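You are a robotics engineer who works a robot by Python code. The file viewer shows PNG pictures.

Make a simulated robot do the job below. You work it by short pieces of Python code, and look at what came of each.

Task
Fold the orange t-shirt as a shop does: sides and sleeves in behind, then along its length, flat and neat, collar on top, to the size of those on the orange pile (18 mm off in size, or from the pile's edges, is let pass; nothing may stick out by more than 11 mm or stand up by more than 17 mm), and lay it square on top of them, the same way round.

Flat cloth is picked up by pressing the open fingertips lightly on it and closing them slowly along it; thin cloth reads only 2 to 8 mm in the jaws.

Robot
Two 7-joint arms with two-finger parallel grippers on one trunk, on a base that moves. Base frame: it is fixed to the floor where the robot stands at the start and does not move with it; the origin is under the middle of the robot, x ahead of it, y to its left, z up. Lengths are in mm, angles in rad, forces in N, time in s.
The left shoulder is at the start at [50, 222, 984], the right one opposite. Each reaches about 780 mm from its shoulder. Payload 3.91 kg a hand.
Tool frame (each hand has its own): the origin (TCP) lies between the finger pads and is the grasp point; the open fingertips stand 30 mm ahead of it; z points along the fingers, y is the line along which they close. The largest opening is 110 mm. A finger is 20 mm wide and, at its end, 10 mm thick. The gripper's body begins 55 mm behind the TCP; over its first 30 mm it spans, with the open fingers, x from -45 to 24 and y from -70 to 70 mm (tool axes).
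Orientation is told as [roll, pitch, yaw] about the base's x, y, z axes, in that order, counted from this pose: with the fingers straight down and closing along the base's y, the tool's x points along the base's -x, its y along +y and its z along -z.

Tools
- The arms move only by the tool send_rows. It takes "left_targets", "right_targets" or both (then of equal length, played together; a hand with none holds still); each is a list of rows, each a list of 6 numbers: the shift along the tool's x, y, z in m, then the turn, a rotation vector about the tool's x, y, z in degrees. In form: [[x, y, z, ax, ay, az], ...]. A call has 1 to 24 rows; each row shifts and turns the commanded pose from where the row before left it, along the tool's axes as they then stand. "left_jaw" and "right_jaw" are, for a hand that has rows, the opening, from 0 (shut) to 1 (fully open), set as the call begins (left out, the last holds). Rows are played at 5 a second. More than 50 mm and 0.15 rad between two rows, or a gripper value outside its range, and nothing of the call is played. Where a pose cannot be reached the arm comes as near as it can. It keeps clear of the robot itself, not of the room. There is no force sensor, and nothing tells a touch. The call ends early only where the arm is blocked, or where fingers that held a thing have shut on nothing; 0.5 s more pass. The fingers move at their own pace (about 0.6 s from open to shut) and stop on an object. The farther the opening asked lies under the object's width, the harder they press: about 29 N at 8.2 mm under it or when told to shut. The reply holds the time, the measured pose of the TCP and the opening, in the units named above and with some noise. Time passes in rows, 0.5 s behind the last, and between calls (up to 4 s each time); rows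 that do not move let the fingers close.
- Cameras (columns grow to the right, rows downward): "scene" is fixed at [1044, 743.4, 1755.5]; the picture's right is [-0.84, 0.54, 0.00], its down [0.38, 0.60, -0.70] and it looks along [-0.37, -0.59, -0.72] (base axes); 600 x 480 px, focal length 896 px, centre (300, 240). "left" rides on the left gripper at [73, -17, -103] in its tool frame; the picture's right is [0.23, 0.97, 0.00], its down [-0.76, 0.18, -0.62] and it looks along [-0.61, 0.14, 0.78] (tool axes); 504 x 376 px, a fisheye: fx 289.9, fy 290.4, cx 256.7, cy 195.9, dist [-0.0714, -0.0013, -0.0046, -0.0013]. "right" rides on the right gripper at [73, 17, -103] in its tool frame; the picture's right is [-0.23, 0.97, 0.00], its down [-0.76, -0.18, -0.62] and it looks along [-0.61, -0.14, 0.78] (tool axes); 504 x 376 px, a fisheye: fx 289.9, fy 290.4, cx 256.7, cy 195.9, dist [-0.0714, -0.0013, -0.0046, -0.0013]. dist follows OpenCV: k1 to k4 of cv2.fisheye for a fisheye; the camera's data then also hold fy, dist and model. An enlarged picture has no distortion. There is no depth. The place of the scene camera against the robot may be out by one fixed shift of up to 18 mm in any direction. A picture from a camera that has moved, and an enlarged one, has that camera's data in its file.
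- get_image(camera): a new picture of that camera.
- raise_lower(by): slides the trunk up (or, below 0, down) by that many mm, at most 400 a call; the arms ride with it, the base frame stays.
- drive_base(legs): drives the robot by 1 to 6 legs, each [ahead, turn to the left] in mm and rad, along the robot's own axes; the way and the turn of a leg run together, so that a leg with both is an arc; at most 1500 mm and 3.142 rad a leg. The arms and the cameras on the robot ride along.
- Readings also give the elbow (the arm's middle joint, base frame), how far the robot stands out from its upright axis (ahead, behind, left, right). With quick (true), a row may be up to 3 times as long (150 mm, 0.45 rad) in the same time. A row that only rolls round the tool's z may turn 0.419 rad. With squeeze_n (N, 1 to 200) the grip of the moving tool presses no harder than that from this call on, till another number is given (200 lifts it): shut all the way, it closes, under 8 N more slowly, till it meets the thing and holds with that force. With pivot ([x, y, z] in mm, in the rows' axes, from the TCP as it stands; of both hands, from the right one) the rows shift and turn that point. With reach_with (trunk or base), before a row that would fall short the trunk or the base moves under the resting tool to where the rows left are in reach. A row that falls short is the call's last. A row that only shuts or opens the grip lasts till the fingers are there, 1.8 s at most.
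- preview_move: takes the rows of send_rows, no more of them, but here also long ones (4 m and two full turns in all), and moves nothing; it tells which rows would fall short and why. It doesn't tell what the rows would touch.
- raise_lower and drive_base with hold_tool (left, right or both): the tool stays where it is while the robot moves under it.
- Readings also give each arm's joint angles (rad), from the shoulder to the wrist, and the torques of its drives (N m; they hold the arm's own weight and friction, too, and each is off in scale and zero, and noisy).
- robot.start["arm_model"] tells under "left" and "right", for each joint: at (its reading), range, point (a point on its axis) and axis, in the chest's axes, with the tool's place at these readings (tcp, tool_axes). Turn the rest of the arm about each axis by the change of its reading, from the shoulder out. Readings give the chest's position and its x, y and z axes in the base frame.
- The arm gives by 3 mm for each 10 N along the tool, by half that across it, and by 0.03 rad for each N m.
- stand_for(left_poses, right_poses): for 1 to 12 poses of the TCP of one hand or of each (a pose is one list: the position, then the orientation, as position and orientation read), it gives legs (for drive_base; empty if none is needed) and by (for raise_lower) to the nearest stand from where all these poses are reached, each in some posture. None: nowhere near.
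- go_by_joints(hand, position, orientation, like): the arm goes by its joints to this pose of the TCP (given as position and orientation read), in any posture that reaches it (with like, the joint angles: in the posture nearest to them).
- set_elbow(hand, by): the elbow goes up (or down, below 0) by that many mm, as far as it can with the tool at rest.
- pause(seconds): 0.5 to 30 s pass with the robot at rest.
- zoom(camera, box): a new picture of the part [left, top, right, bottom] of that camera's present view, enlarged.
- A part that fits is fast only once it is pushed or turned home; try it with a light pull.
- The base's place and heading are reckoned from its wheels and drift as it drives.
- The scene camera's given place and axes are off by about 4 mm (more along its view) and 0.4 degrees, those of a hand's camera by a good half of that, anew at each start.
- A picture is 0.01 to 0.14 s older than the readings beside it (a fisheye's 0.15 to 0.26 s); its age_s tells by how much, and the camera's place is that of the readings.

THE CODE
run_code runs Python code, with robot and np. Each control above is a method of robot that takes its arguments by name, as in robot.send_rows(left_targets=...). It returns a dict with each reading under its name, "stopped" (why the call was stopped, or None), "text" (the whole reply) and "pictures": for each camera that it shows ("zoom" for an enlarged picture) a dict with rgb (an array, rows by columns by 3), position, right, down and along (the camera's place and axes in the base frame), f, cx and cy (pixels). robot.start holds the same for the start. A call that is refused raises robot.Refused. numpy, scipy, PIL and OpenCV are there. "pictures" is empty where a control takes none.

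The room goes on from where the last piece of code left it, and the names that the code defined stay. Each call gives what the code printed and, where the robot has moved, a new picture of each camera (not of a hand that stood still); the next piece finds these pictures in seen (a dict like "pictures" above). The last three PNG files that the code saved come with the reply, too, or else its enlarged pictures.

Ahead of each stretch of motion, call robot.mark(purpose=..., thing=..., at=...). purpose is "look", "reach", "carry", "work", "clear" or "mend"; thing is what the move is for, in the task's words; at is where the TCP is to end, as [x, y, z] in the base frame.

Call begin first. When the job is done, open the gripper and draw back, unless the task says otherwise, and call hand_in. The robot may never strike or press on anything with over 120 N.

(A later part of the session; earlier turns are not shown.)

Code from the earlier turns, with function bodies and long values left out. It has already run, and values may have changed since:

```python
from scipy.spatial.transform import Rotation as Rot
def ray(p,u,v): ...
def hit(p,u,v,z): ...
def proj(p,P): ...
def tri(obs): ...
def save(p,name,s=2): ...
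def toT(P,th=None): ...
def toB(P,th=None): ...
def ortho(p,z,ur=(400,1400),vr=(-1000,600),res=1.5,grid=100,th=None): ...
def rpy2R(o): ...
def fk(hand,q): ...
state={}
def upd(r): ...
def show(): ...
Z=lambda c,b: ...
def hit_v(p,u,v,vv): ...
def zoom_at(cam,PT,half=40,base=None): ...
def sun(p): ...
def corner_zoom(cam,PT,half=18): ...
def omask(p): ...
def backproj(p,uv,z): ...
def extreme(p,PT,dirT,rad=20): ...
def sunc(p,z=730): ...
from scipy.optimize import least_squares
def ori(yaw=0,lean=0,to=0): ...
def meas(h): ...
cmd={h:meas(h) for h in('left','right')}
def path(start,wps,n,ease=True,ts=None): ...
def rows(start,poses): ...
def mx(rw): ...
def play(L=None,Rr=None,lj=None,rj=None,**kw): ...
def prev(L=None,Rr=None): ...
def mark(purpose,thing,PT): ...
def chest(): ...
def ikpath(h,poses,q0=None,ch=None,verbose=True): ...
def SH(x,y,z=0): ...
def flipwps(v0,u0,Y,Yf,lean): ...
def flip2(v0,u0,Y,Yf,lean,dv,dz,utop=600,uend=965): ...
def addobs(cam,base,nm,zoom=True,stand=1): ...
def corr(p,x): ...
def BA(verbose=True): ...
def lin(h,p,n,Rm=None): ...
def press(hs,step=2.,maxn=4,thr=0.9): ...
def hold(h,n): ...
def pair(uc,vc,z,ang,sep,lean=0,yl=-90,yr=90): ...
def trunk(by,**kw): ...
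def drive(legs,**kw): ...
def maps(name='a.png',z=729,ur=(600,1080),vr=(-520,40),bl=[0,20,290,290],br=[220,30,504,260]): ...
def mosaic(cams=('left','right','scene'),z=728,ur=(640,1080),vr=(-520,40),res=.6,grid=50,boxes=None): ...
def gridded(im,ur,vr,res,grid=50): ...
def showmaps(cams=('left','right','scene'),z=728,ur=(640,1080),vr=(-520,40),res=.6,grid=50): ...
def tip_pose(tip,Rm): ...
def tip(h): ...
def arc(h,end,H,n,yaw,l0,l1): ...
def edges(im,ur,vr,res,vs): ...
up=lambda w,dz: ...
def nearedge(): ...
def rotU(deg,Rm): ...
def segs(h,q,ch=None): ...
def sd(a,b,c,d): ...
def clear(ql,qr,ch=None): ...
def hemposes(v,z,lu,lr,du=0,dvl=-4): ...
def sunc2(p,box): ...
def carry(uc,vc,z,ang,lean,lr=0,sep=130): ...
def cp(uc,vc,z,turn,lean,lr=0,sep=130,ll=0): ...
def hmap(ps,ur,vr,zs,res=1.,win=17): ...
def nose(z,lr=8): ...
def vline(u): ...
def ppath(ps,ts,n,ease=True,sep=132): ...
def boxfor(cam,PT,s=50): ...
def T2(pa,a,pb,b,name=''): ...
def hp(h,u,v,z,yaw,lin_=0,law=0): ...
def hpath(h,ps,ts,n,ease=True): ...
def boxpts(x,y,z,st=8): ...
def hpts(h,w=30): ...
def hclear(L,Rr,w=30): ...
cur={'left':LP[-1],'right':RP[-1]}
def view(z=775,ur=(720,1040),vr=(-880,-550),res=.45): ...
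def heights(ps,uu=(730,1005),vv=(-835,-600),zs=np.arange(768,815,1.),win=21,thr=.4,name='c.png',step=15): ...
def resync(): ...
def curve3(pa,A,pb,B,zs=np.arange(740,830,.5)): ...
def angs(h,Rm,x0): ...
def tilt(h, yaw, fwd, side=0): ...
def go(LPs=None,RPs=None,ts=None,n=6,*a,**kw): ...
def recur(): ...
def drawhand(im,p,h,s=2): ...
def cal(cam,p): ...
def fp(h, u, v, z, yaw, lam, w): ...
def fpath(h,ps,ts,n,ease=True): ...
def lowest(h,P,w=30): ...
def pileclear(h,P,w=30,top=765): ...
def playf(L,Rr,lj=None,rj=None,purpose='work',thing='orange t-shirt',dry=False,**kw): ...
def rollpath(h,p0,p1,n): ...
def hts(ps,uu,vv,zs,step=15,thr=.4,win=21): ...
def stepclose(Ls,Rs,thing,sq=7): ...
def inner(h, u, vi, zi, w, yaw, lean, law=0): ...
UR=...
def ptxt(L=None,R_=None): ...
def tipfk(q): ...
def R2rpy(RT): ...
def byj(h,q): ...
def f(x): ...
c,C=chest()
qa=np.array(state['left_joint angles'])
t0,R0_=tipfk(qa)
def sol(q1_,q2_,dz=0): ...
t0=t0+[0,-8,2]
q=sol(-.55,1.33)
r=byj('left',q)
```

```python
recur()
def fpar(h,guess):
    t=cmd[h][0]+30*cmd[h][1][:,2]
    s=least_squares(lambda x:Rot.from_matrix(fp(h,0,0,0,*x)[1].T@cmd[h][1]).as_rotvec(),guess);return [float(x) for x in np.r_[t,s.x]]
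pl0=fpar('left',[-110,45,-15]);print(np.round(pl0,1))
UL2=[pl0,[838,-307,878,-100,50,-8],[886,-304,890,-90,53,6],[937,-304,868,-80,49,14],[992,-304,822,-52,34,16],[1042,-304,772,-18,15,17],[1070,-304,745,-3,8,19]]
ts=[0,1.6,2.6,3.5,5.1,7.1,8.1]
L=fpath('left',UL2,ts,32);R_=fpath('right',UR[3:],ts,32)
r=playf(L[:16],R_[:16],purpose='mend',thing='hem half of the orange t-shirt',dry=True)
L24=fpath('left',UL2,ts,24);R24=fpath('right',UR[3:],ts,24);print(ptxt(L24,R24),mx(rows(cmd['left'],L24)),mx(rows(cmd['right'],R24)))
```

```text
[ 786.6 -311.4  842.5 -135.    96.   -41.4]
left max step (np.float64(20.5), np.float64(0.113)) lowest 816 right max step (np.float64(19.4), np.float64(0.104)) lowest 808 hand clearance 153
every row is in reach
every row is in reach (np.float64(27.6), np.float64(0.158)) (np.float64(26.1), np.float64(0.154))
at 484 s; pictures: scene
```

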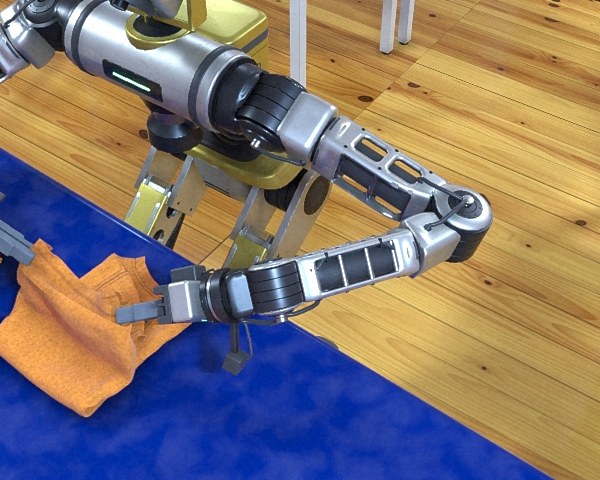

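```python
UL2=[pl0,[838,-307,878,-113,74,-22],[886,-304,890,-96,60,3],[937,-304,868,-80,49,14],[992,-304,822,-52,34,16],[1042,-304,772,-18,15,17],[1070,-304,745,-3,8,19]]
ts=[0,1.5,2.5,3.5,5.1,7.1,8.1]
L=fpath('left',UL2,ts,28);R_=fpath('right',UR[3:],ts,28)
for p,Rm in L[::3]: print(np.round(p+30*Rm[:,2]),'z',np.round(Rm[:,2],2),'y',np.round(Rm[:,1],2))
r=playf(L[:14],R_[:14],purpose='mend',thing='hem half of the orange t-shirt');print(state['left_joint angles'])
if r and not r['stopped']: r=playf(L[14:],R_[14:],purpose='mend',thing='hem half of the orange t-shirt')
cur['left'][3:]=[0,8,19];cur['right'][3:]=[0,8,31];recur();print(cur,state['left_joint angles'])
ms=mosaic(('left','right','scene'),733,(600,1160),(-600,-200),.65);save(np.hstack([gridded(m,(600,1160),(-600,-200),.65,50) for m in ms]),'c.png',1)
```

```text
[ 791. -311.  847.] z [ 0.44 -0.79 -0.42] y [0.73 0.04 0.68]
[ 811. -309.  864.] z [ 0.31 -0.79 -0.54] y [ 0.83 -0.05  0.56]
[ 842. -307.  880.] z [ 0.12 -0.8  -0.59] y [ 0.93 -0.11  0.35]
[ 891. -304.  890.] z [-0.01 -0.89 -0.45] y [ 1.   -0.04  0.07]
[ 944. -304.  863.] z [ 0.06 -0.88 -0.48] y [ 0.97  0.15 -0.17]
[ 983. -304.  831.] z [ 0.15 -0.76 -0.63] y [ 0.84  0.43 -0.32]
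[1012. -304.  803.] z [ 0.22 -0.59 -0.78] y [ 0.63  0.7  -0.35]
[1034. -304.  780.] z [ 0.27 -0.4  -0.88] y [ 0.39  0.88 -0.28]
[1054. -304.  760.] z [ 0.3  -0.25 -0.92] y [ 0.19  0.96 -0.2 ]
[1070. -304.  745.] z [ 0.33 -0.15 -0.93] y [ 0.05  0.99 -0.14]
left max step (np.float64(20.7), np.float64(0.132)) lowest 810 right max step (np.float64(20.1), np.float64(0.116)) lowest 808 hand clearance 155
every row is in reach
left T [ 955.8 -279.   869. ] err [ 0.1 -0.3  0.2] ang 0.15 w 4.6 tq [13.91, 2.68, 4.9, 3.36, 0.75, 0.27, -0.01]
right T [ 952.7 -509.1  864.7] err [-1.1  0.4 -0.4] ang 0.17 w 3.6 tq [12.55, 0.8, 8.34, 2.35, 0.61, 0.84, -0.02]
[1.225, 0.707, -0.712, 0.955, 1.974, -1.653, -0.969]
left max step (np.float64(15.3), np.float64(0.126)) lowest 806 right max step (np.float64(14.6), np.float64(0.135)) lowest 794 hand clearance 65
every row is in reach
left T [1060.8 -299.8  773.1] err [ 0.5 -0.3  0.1] ang 0.17 w 5.0 tq [16.31, 1.63, 4.33, 2.2, -0.2, 0.18, 0.08]
right T [1053.  -485.5  771.5] err [-1.5  0.8 -0.9] ang 0.15 w 4.0 tq [14.28, 0.88, 4.94, 0.21, -0.75, 0.18, 0.03]
{'left': [1070.0000000000002, -304.0, 745.0, -0.2139480956433903, 8.537914971983538, 19.193857849237425], 'right': [1070.0000000000002, -482.0, 747.0, -1.5787285208957622, 8.394456804604959, 31.325693316265077]} [1.421, 0.407, -1.166, 0.745, 1.283, -1.335, 0.229]
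at 491 s; pictures: scene, right, left, c.png
```

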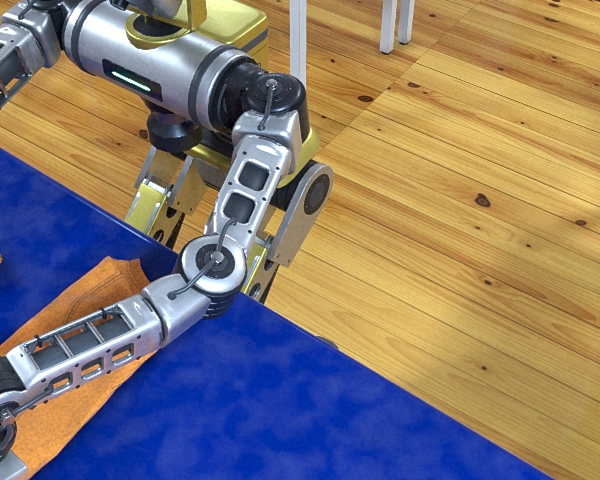

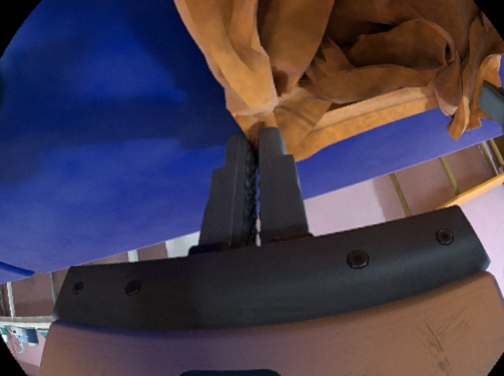

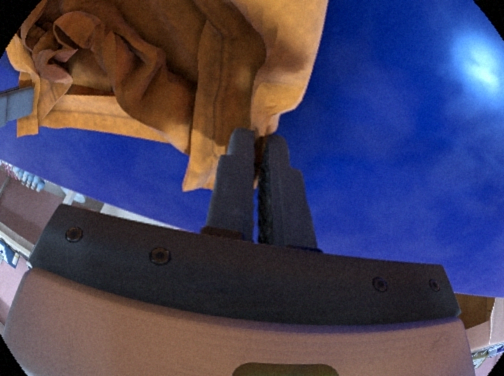

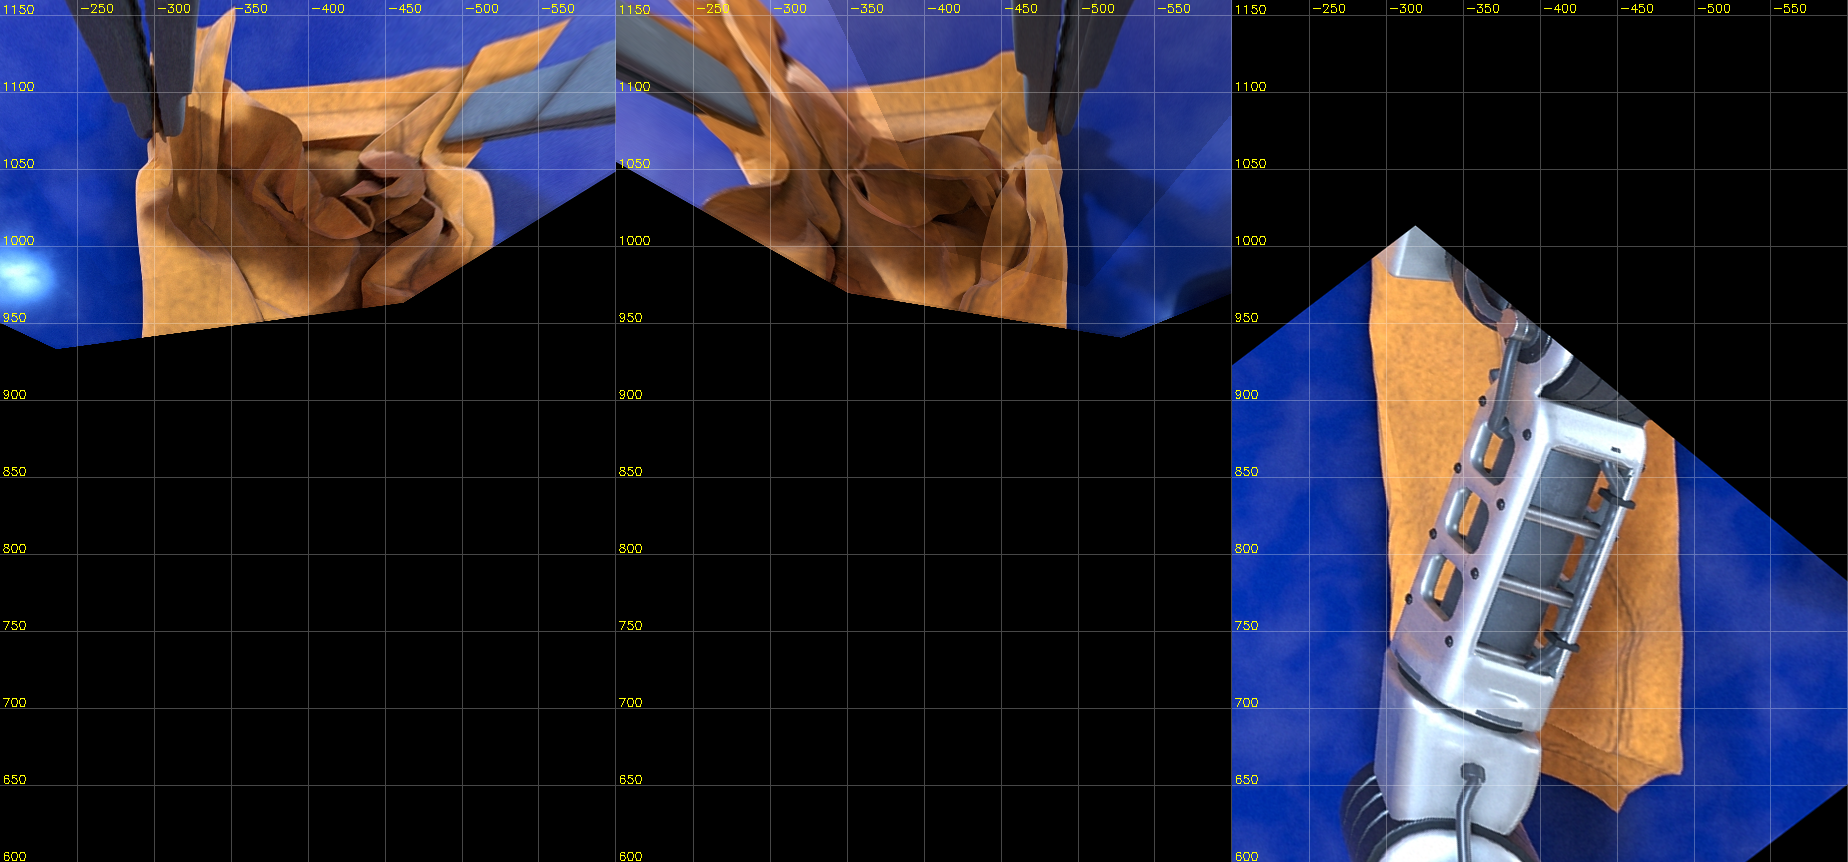

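```python
a=Z('left',[0,0,300,220])['rgb'];b=Z('right',[200,0,500,220])['rgb'];save(a[::-1,::-1],'a.png',2);save(b[::-1,::-1],'b.png',2)
```

```text
at 491 s; pictures: a.png, b.png
```

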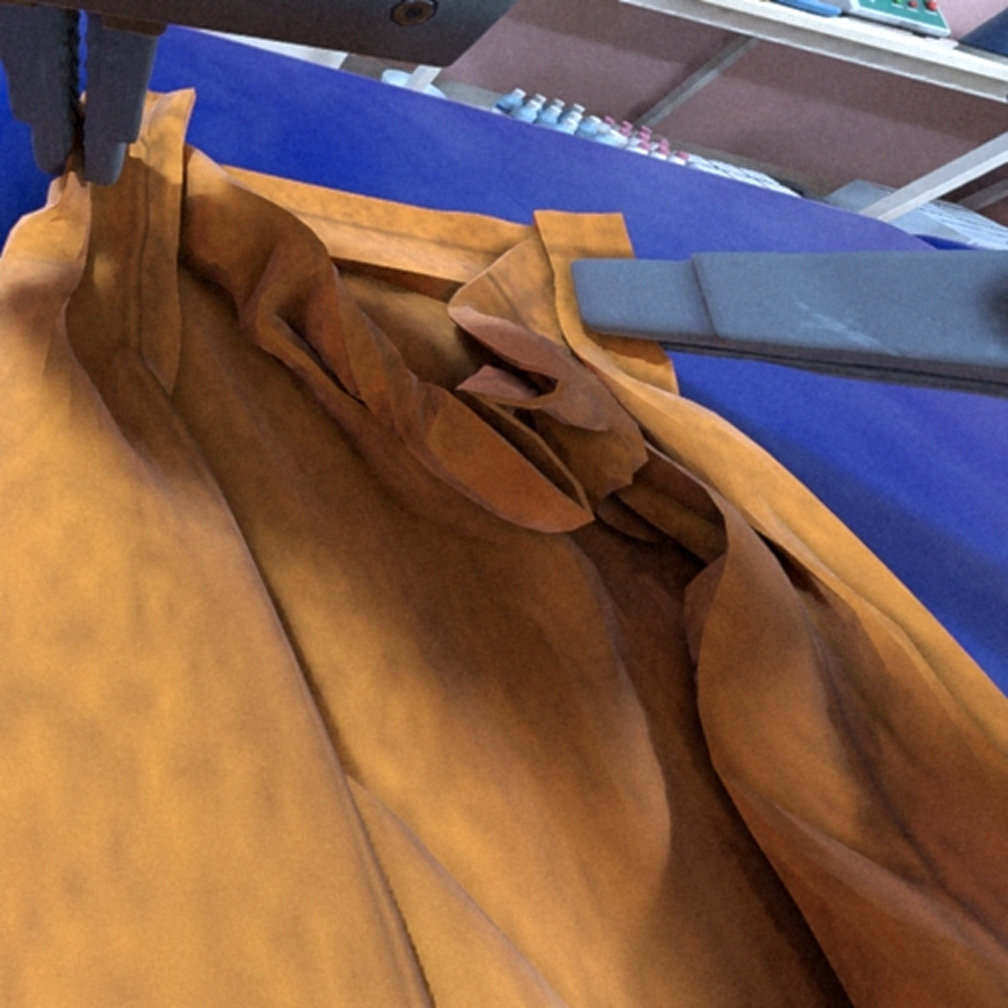

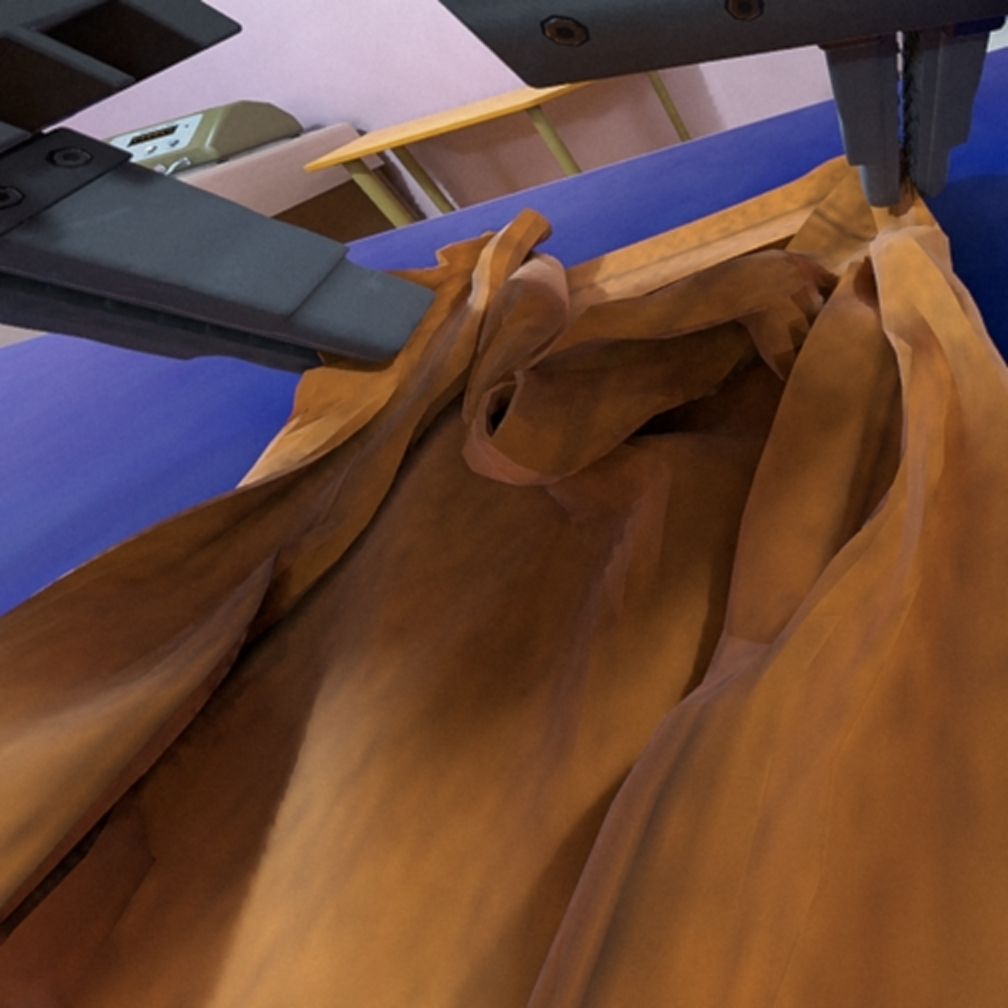

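```python
r=go([[1074,-303,732,0,8,20]],[[1074,-483,734,0,8,32]],n=3,thing='hem half of the orange t-shirt')
r=go([[1074,-302,734,0,8,20],[1068,-301,770,0,8,20]],[[1074,-484,736,0,8,32],[1066,-485,772,0,8,32]],ts=[0,2,4],n=6,lj=24,rj=24,purpose='clear',thing='hem half of the orange t-shirt',ease=False)
r=go([[1020,-302,815,-10,8,14],[860,-312,835,-50,8,5],[680,-325,815,-90,8,0]],[[1020,-486,817,10,8,24],[860,-478,837,50,8,8],[675,-462,815,90,8,0]],ts=[0,1,2.6,4.4],n=16,lj=44,rj=44,thing='shoulders of the orange t-shirt')
print(state['left_joint angles'],state['right_joint angles'])
ms=mosaic(('left','right','scene'),731,(600,1160),(-600,-200),.65);save(np.hstack([gridded(m,(600,1160),(-600,-200),.65,50) for m in ms]),'c.png',1)
```

```text
left max step (np.float64(5.9), np.float64(0.007)) right max step (np.float64(5.9), np.float64(0.014)) hand clearance 65
every row is in reach
left T [1063.6 -299.3  761.5] err [-0.3 -0.4  1.6] ang 0.23 w 5.0 tq [14.56, 1.24, 3.4, 1.61, -0.24, 0.17, 0.01]
right T [1056.8 -486.7  759.7] err [-1.5  0.5  0.5] ang 0.26 w 4.0 tq [13.43, 0.55, 4.4, 0.12, -0.58, 0.06, 0.01]
left max step (np.float64(17.2), np.float64(0.0)) right max step (np.float64(17.3), np.float64(0.0)) hand clearance 66
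every row is in reach
left T [1057.2 -296.5  797.6] err [-0.6  0.3 -0.3] ang 0.3 w 24.1 tq [16.12, 0.49, 4.65, 2.12, 0.12, 0.3, -0.01]
right T [1048.9 -489.3  796. ] err [-1.4 -0.2 -1.2] ang 0.22 w 24.1 tq [14.94, -0.4, 6.32, 0.04, -0.38, 0.47, -0.07]
left max step (np.float64(30.7), np.float64(0.138)) right max step (np.float64(30.3), np.float64(0.142)) hand clearance 32
every row is in reach
left T [ 680.1 -320.6  844.7] err [ 0.1  0.2 -0. ] ang 0.26 w 44.2 tq [7.94, 0.87, 4.84, 0.28, 0.27, 0.09, 0.06]
right T [ 673.7 -466.1  843.5] err [-1.3  0.  -1.2] ang 0.2 w 44.2 tq [9.03, 0.6, 7.93, -0.67, -0.1, 0.18, -0.07]
[1.353, 1.19, -0.986, 2.389, 1.854, -1.759, -0.368] [1.587, 0.077, -1.319, 1.958, 1.632, -1.665, 0.347]
at 499 s; pictures: scene, right, left, c.png
```

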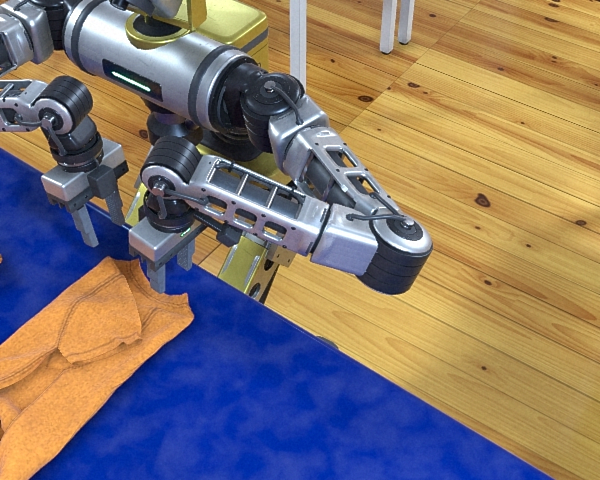

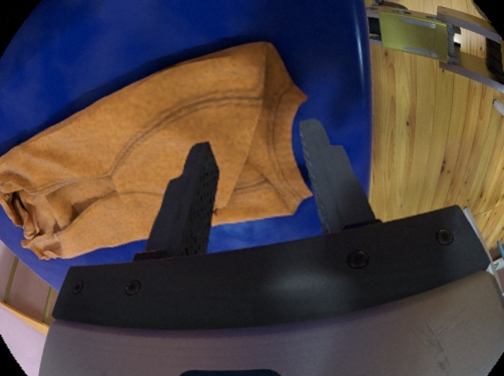

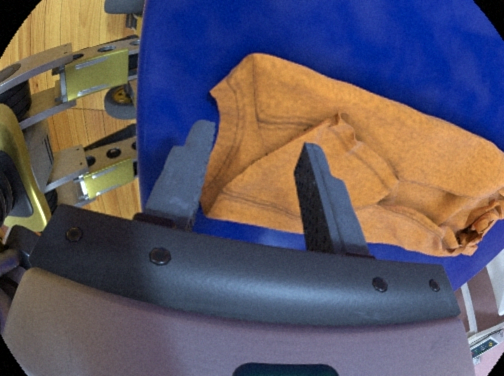

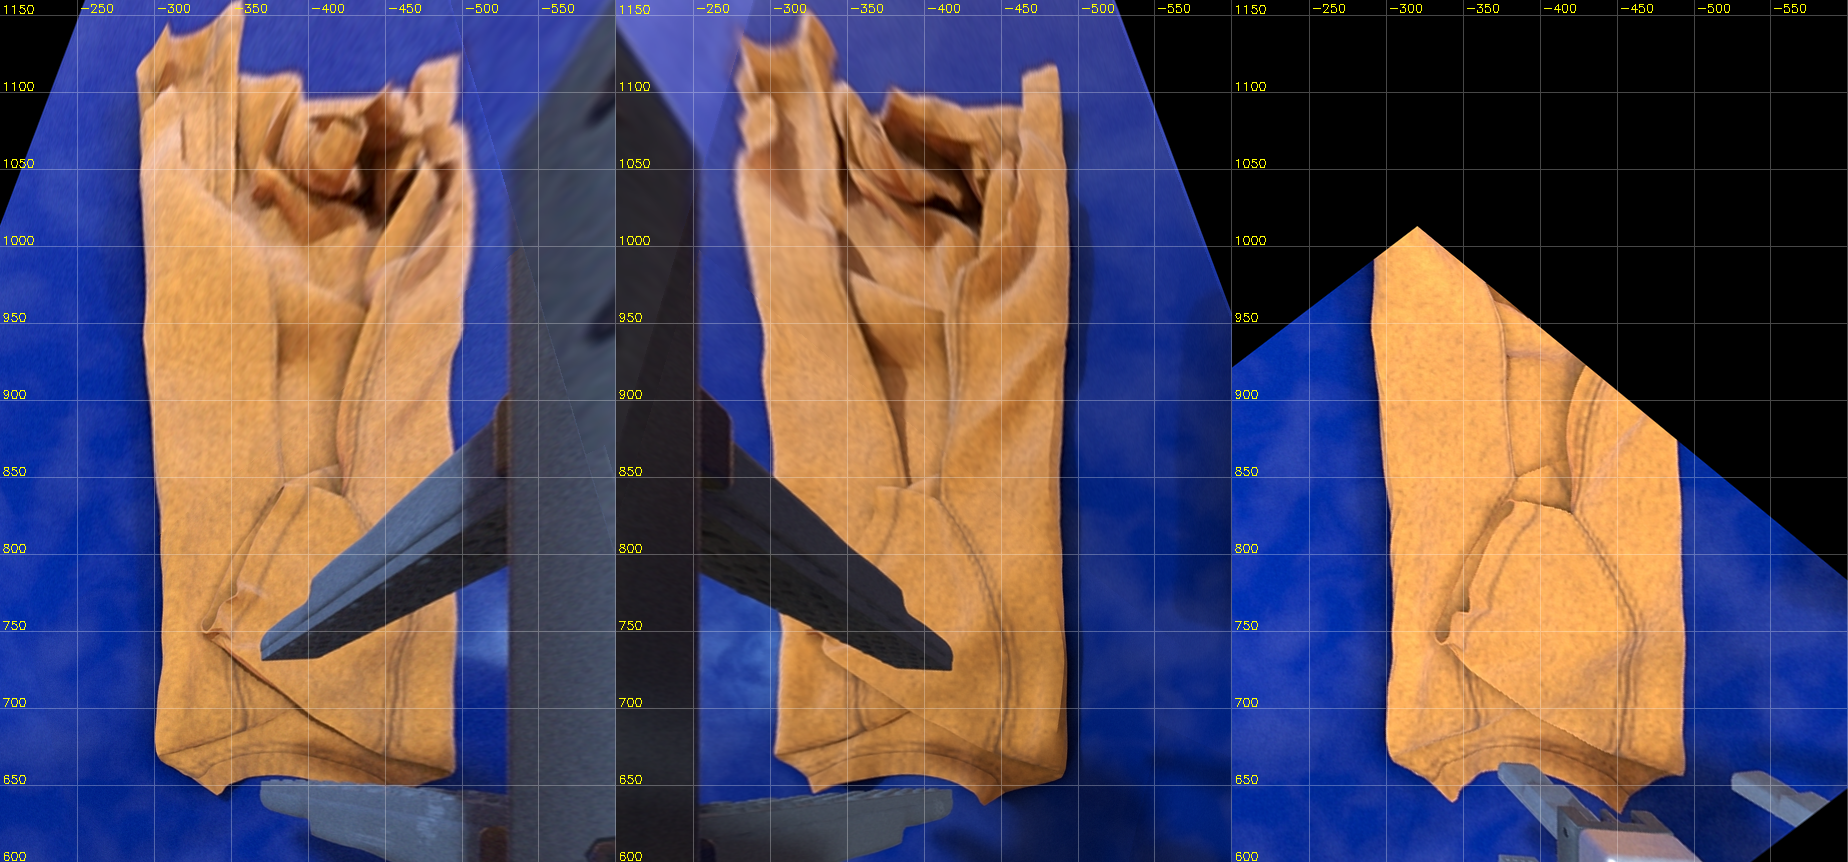

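```python
a=Z('left',[400,150,504,270]);b=Z('right',[0,160,104,280])
save(np.rot90(a['rgb'],1),'a.png',2);save(np.rot90(b['rgb'],-1),'b.png',2)
pl=cal('left',a);pr=cal('right',b)
hm,cs=hts([pl,pr],(900,1140),(-510,-275),np.arange(724,775,1.),step=12,win=17)
```

```text
-285  -297  -309  -321  -333  -345  -357  -369  -381  -393  -405  -417  -429  -441  -453  -465  -477  -489  -501
1130     0     0     0     0     0     0     0   735   750     0     0     0     0     0     0     0     0     0     0
1118     0     0     0     0     0     0     0     0   736   759   751   725     0     0     0     0     0     0     0
1106     0     0     0     0     0     0     0     0     0     0   731   731   731     0     0     0     0     0     0
1094     0     0     0     0     0   741     0   764   765     0   737   737   737     0     0   737   734     0     0
1082     0     0     0     0   725   743   764     0   766   733   743   742     0     0     0   753     0     0     0
1070     0     0     0     0     0   764   769     0     0     0   749   748   769   769   732   759     0   728     0
1058     0     0     0     0     0   767   769   769   759   755   755   754   728   728     0   764   754   746     0
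1046     0     0   727     0     0   737   768   768   762   759   761   730     0     0   738     0   752   749     0
1034     0     0   732     0   749   736     0     0   750   767     0     0     0   739   732   752   753   751   743
1022     0     0   760   772   758   727   750     0   745   748     0     0   760   748   748   733   752   747   744
1010     0   753   760   767   767   758   742   738   738   756   729   759     0     0   747   734   737   745   726
998   740   752   760   761     0   769   766   767   757   744     0   731   734   740   743   759   730   740   740
986   739     0     0   756     0   745   745   768     0   732   757     0     0   735   758   760   742   739   739
974   736   736     0     0   754   763   746     0   747     0   758     0     0   761   758   741   741   737   737
962   735   734   764     0     0   763   766   758     0     0     0   742   751     0   739   740   740   736   736
950   755   755   763     0   726     0   767   748   736     0     0     0   765     0   740   740   756   736   736
938   730   755   726   726     0     0     0   746   756   755   753   730   765   727   742   771     0   736   736
926   730     0   745   744     0     0     0   743   742     0   738     0     0   773     0     0   741   755   735
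914   731     0     0     0     0     0   758   739   727   727   737     0     0     0     0   757   758     0   733
902     0     0     0   774   736     0   728   736   736   727   727   737   728   772   772   747   747     0   736
at 499 s; pictures: a.png, b.png
```

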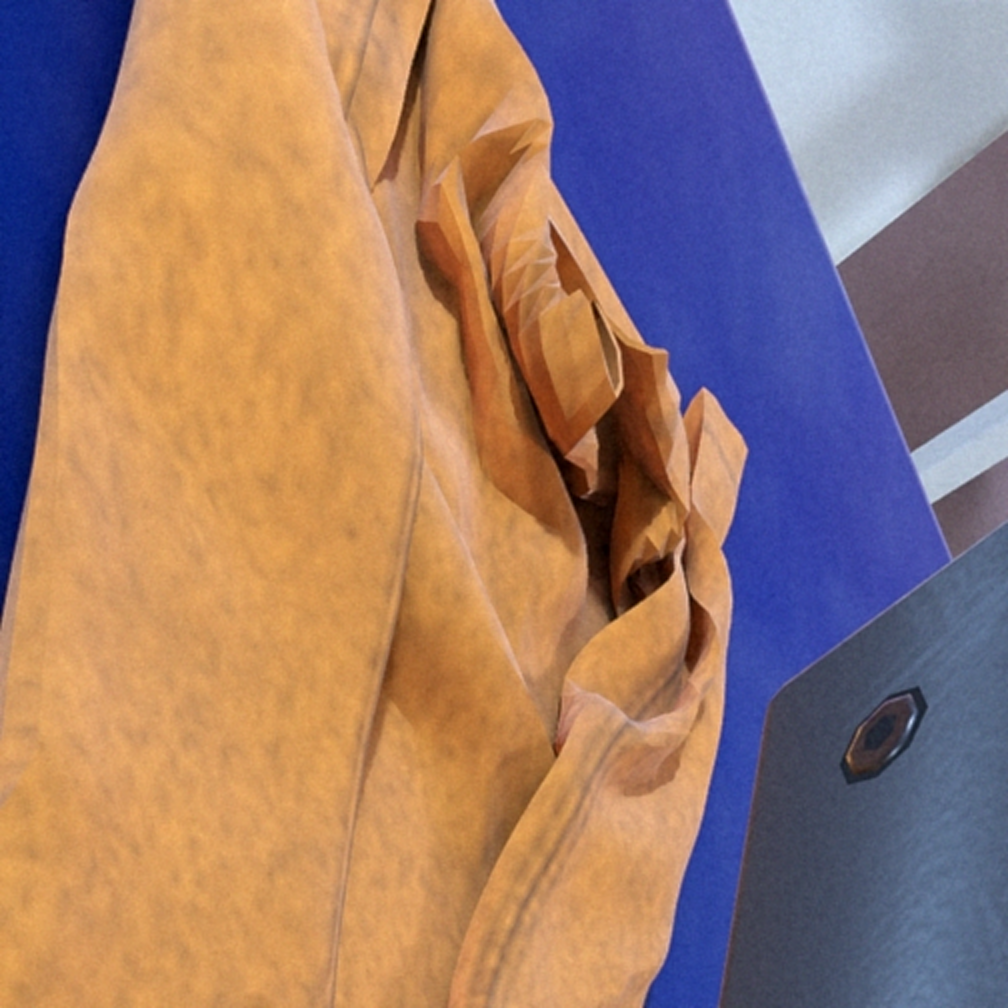

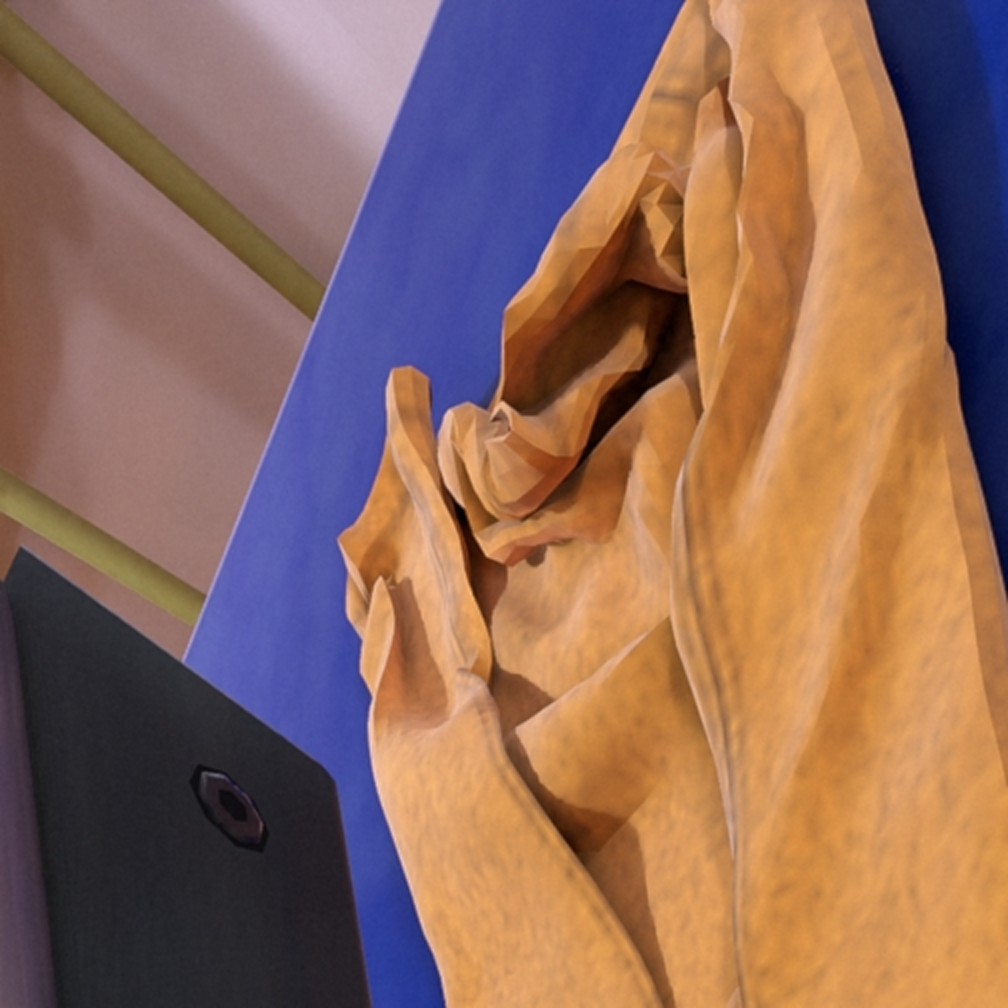

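```python
ur=(610,780);vr=(-520,-270)
ms=mosaic(('left','right'),729,ur,vr,.3,boxes=[[150,20,400,260],[100,20,350,260]])
save(np.hstack([gridded(m,ur,vr,.3,25) for m in ms]),'c.png',1)
for lean in(8,10,12):
    print(lean,hclear([hp('left',668,-343,729,-90,lean,3)],[hp('right',660,-450,729,90,lean,3)],68))
```

```text
8 [42]
10 [48]
12 [54]
at 499 s; pictures: c.png
```

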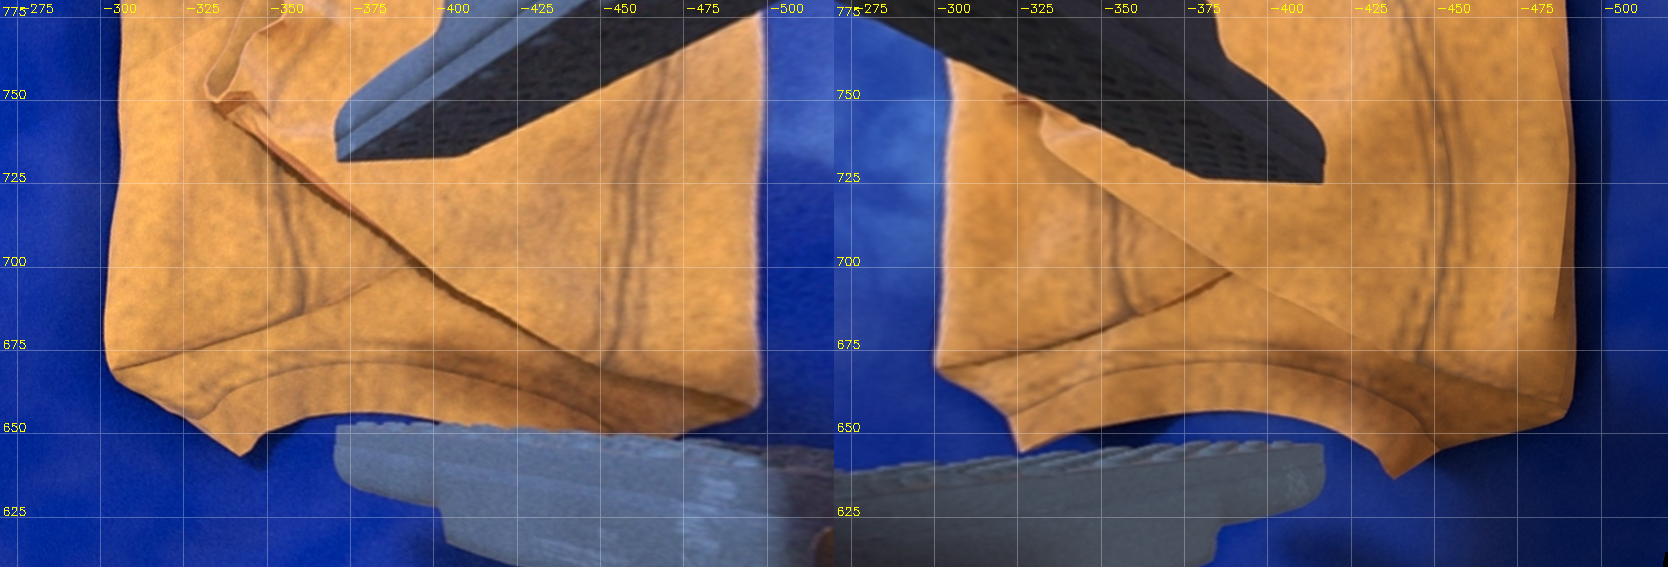

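```python
def farpad(h,uf,v,zf,w,lean,law):
    a=np.radians(law);return [float(uf-w/2*np.cos(a)),v,float(zf-w/2*np.sin(a)),-90 if h=='left' else 90,lean,law]
PL=farpad('left',702,-345,730.2,68,8,3);PR=farpad('right',693.5,-448,730.8,68,8,3);print(PL,PR)
r=go([[669,-341,765,-90,8,2],PL],[[662,-450,765,90,8,2],PR],n=8,lj=68,rj=68,thing='shoulders of the orange t-shirt')
a=Z('left',[130,40,400,280])['rgb'];b=Z('right',[110,40,380,280])['rgb'];save(np.hstack([a,b]),'b.png',1.4)
```

```text
[668.0465958183445, -345, 728.4205774877399, -90, 8, 3] [659.5465958183445, -448, 729.0205774877398, 90, 8, 3]
left max step (np.float64(15.9), np.float64(0.01)) right max step (np.float64(15.8), np.float64(0.01)) hand clearance 38
left hand would fall short: row 7 (row 7: joint 4 at its end (1 is at the shoulder); short by 8.0 mm and 0.0 rad; the last pose is in reach with the trunk moved by -50.0 mm; with reach_with the robot looks for a place from which the rows are in reach)
at 499 s; pictures: scene, b.png
```

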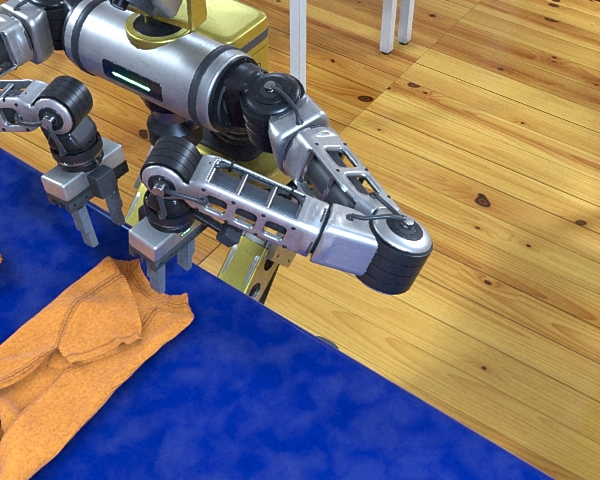

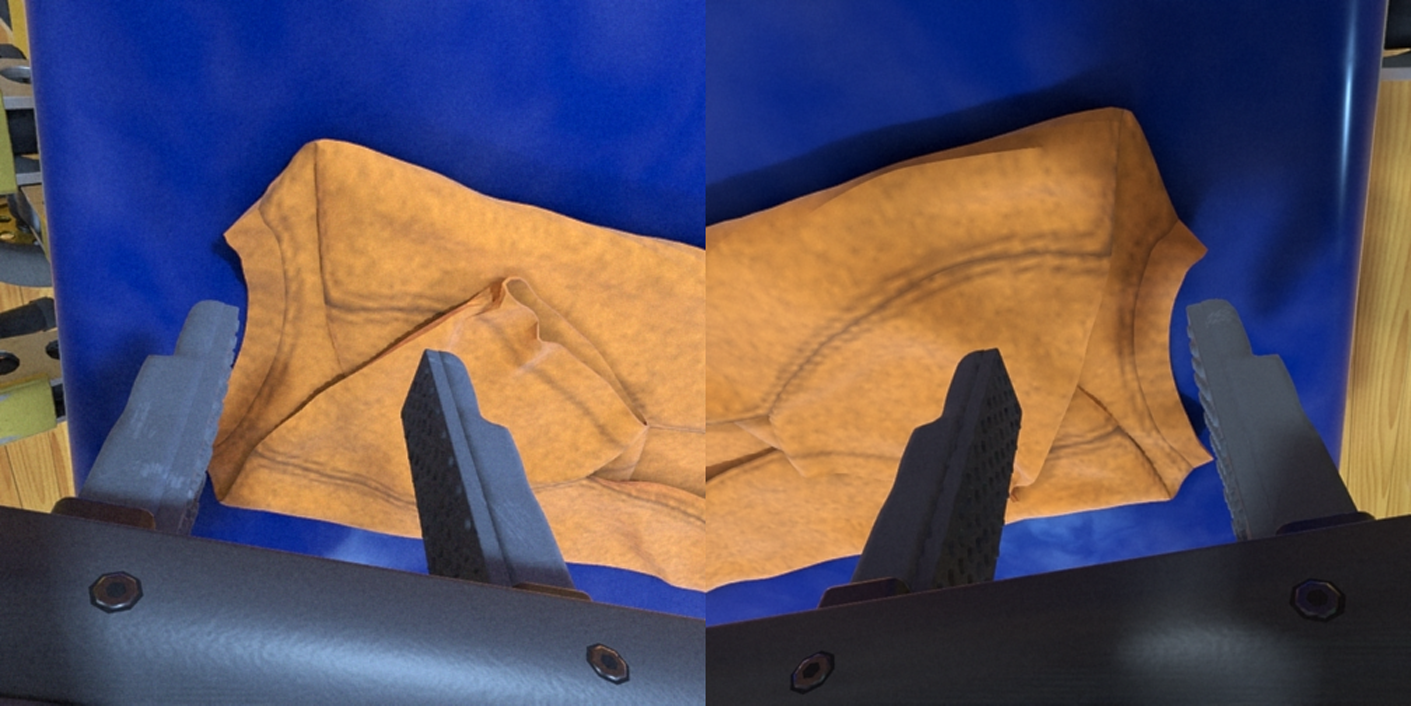

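```python
mark('mend','shoulders of the orange t-shirt',cmd['left'][0])
trunk(260,hold_tool='both');print(state['left_joint angles'],state['right_joint angles'],chest()[0])
for h in cmd:
    if np.linalg.norm(meas(h)[0]-cmd[h][0])>3: cmd[h]=meas(h)
recur();print(cur)
r=go([[669,-341,765,-90,8,2],PL],[[662,-450,765,90,8,2],PR],n=8,lj=68,rj=68,thing='shoulders of the orange t-shirt')
a=Z('left',[130,40,400,280])['rgb'];b=Z('right',[110,40,380,280])['rgb'];save(np.hstack([a,b]),'b.png',1.4)
```

```text
left [ 680.2 -320.9  843.5] [ 0.2 -0.1 -1.2] 44.2
right [ 674.  -465.8  842.6] [-1.   0.4 -2.1] 44.2
[0.799, 1.141, -1.429, 2.201, 1.044, -1.192, -0.499] [1.169, 0.098, -1.831, 1.794, 1.07, -1.253, 0.262] [ 397.31239644 -546.41969184 1212.6       ]
{'left': [680.0, -325.0, 815.0, -90.0, 8.0, 0.0], 'right': [675.0, -462.0, 815.0, 90.0, 8.0, 0.0]}
left max step (np.float64(15.9), np.float64(0.01)) right max step (np.float64(15.8), np.float64(0.01)) hand clearance 38
every row is in reach
left T [ 666.8 -340.7  757.5] err [ 0.3  0.1 -0.6] ang 0.26 w 68.0 tq [6.8, 3.59, 4.05, 4.38, 0.01, 0.05, 0.02]
right T [ 656.9 -451.7  757.2] err [-1.1  0.4 -1.5] ang 0.27 w 68.0 tq [8.06, -2.84, 6.85, 2.28, -0.12, 0.1, -0.02]
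at 505 s; pictures: scene, right, left, b.png
```

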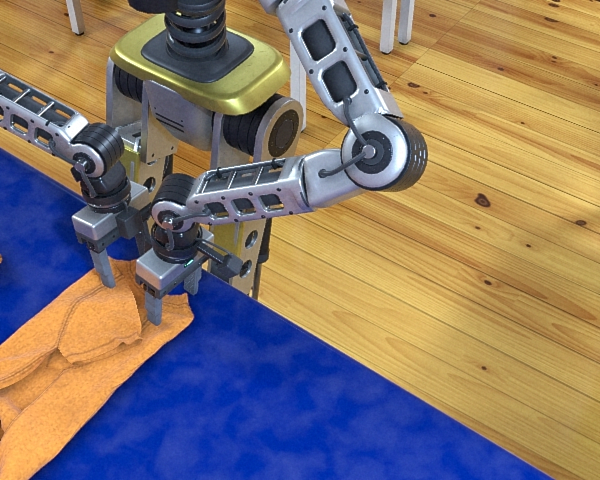

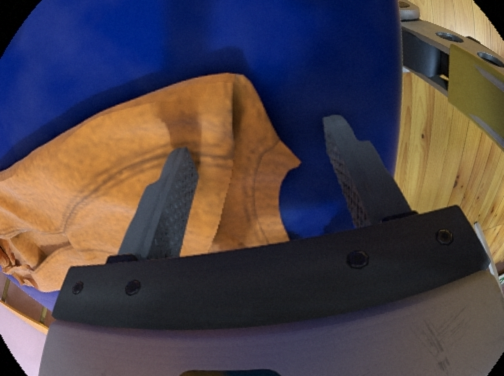

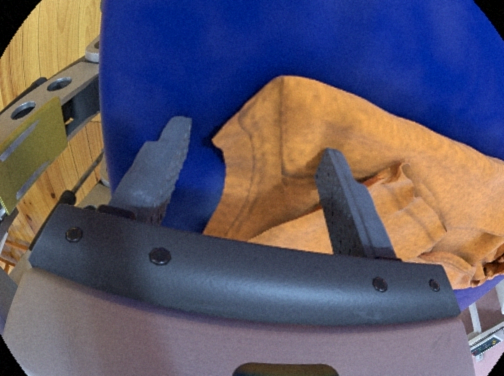

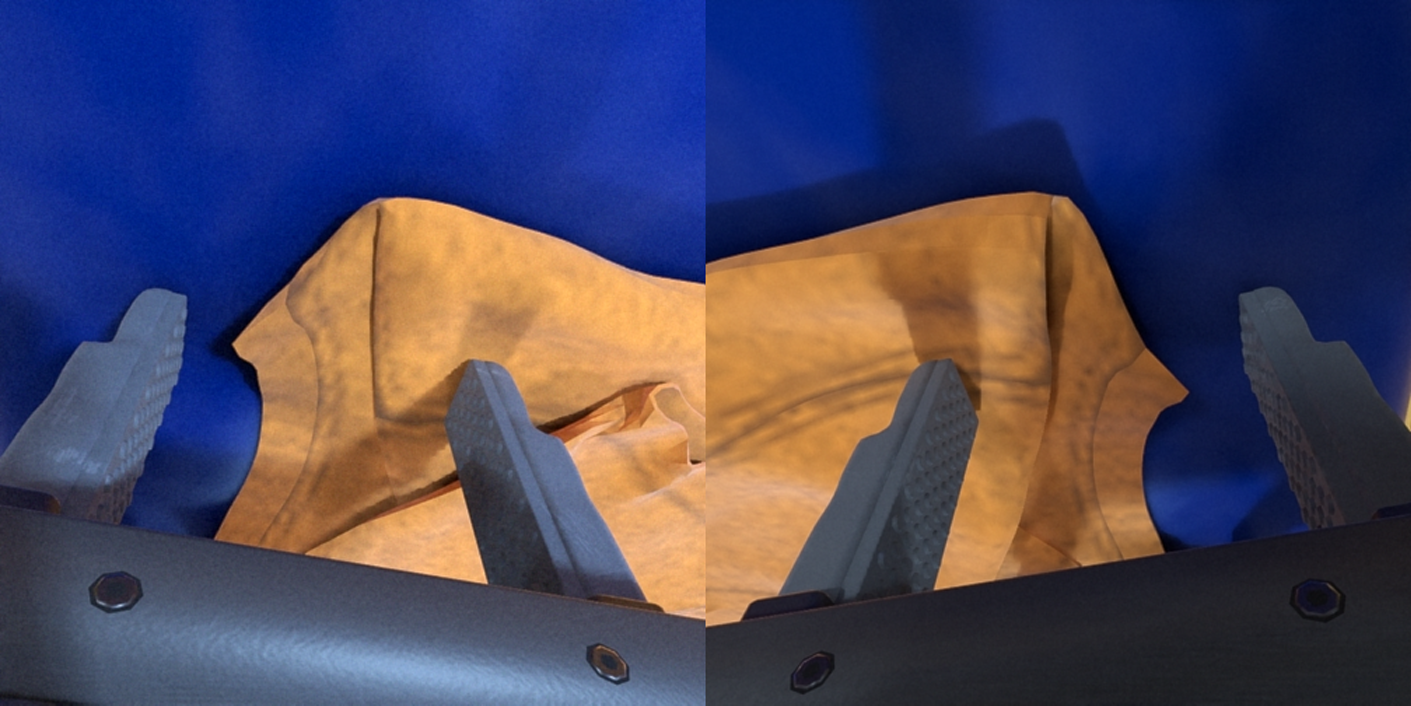

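```python
Ls=[(w,farpad('left',702,-345,729.4,max(w,6),8,3)) for w in(50,33,17,0)]
Rs=[(w,farpad('right',693.5,-448,730.6,max(w,6),8,3)) for w in(50,33,17,0)]
r=stepclose(Ls[:2],Rs[:2],'shoulders of the orange t-shirt')
a=Z('left',[150,40,380,260])['rgb'];b=Z('right',[130,40,360,260])['rgb'];save(np.hstack([a,b]),'b.png',1.4)
```

```text
left T [ 675.7 -341.3  757.4] err [ 0.2 -0.5 -0.4] ang 0.26 w 56.4 tq [7.02, 3.54, 4.25, 3.74, 0.15, 0.08, -0.01]
right T [ 666.2 -451.1  757.8] err [-0.8  1.1 -1.2] ang 0.27 w 55.8 tq [7.99, -3.45, 6.82, 2.38, -0.18, 0.12, -0.05]
left T [ 684.2 -340.9  758.1] err [ 0.2 -0.1 -0.1] ang 0.27 w 41.6 tq [7.66, 3.31, 4.21, 3.56, 0.13, 0.09, 0.05]
right T [ 674.7 -452.1  758.7] err [-0.8  0.1 -0.7] ang 0.16 w 40.9 tq [8.04, -3.86, 6.64, 1.75, -0.01, 0.18, -0.08]
at 507 s; pictures: scene, right, left, b.png
```

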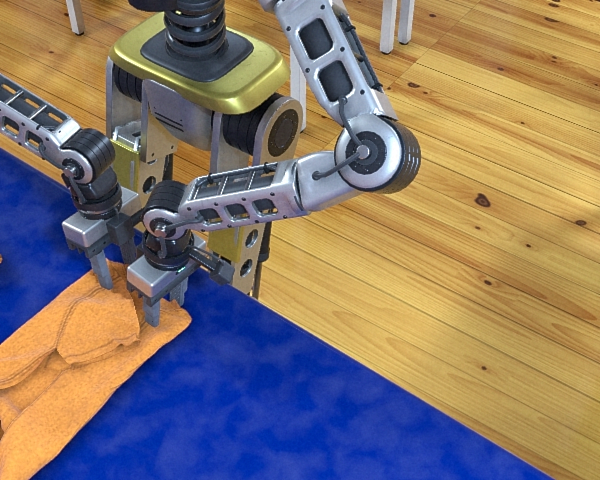

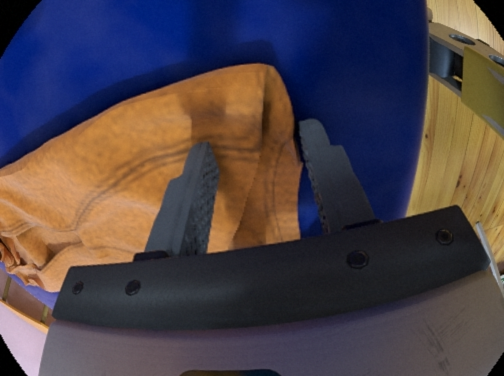

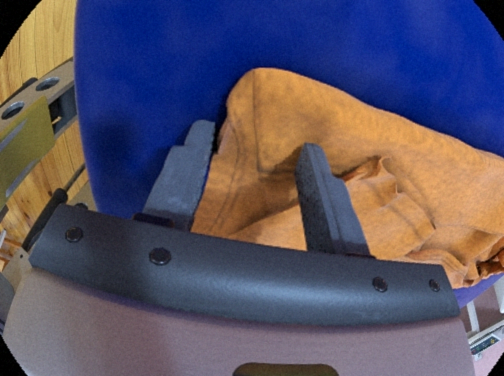

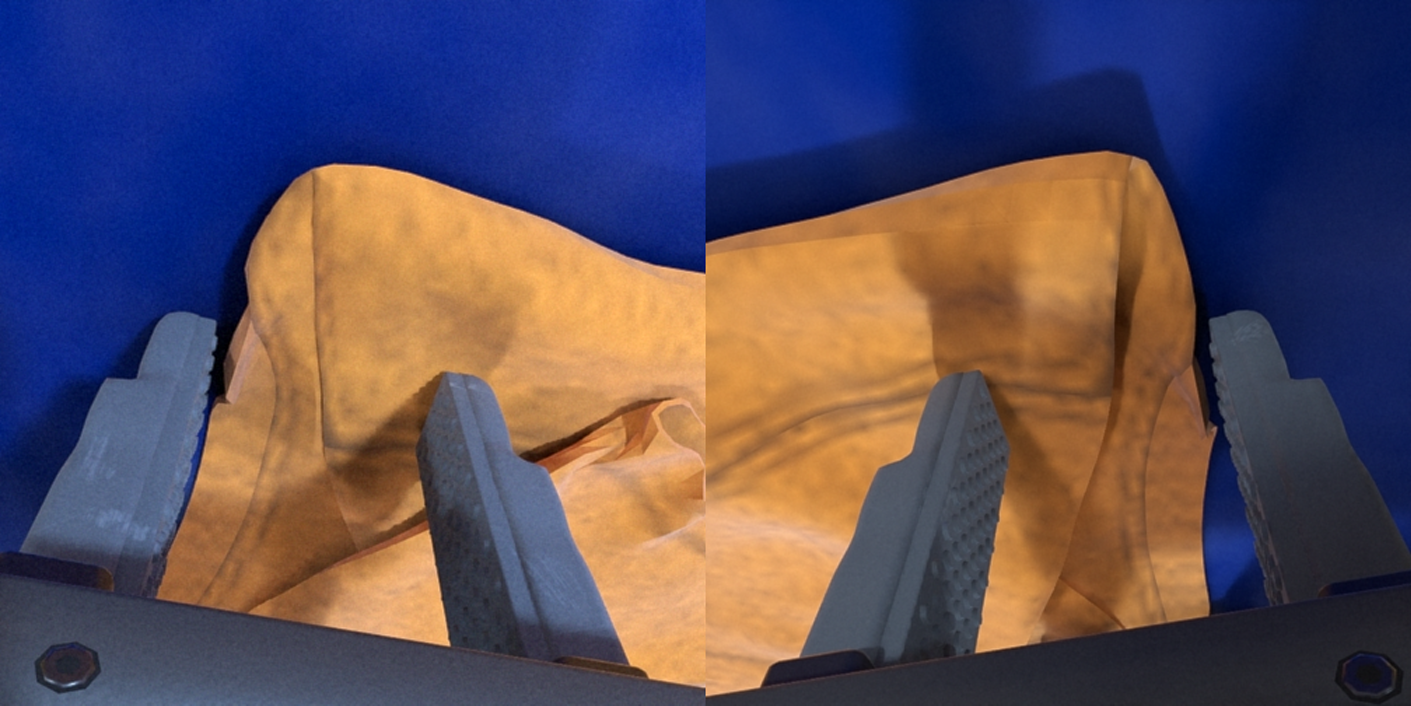

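```python
r=stepclose(Ls[2:],Rs[2:],'shoulders of the orange t-shirt')
r=play(hold('left',2),hold('right',2),0,0,squeeze_n=12)
a=Z('left',[150,40,380,260])['rgb'];b=Z('right',[130,40,360,260])['rgb'];save(np.hstack([a,b]),'b.png',1.4)
save(Z('scene',[40,220,220,380])['rgb'],'c.png',1.4)
```

```text
left T [ 692.2 -340.6  758.2] err [ 0.2  0.3 -0.4] ang 0.2 w 26.7 tq [7.22, 3.44, 4.5, 3.28, 0.13, 0.14, 0.02]
right T [ 682.6 -451.6  758.6] err [-0.9  0.6 -1.2] ang 0.18 w 26.1 tq [8.76, -2.91, 6.87, 2.3, -0.17, -0.01, -0.08]
left T [ 697.9 -340.9  759.1] err [ 0.5 -0.1  0.2] ang 0.19 w 10.6 tq [7.35, 3.77, 3.65, 3.18, 0.19, -0.04, 0.06]
right T [ 687.8 -451.5  759.1] err [-1.1  0.7 -1. ] ang 0.18 w 8.6 tq [8.9, -2.38, 7.2, 1.9, -0.02, 0.09, -0.08]
left T [ 697.7 -341.   759.5] err [ 0.2 -0.2  0.6] ang 0.19 w 6.3 tq [6.29, 3.66, 3.48, 3.36, 0.14, 0.07, 0.04]
right T [ 687.8 -451.5  759.6] err [-1.1  0.7 -0.5] ang 0.18 w 5.0 tq [8.28, -2.75, 6.05, 1.73, -0.04, -0.06, -0.01]
at 511 s; pictures: scene, right, left, b.png, c.png
```

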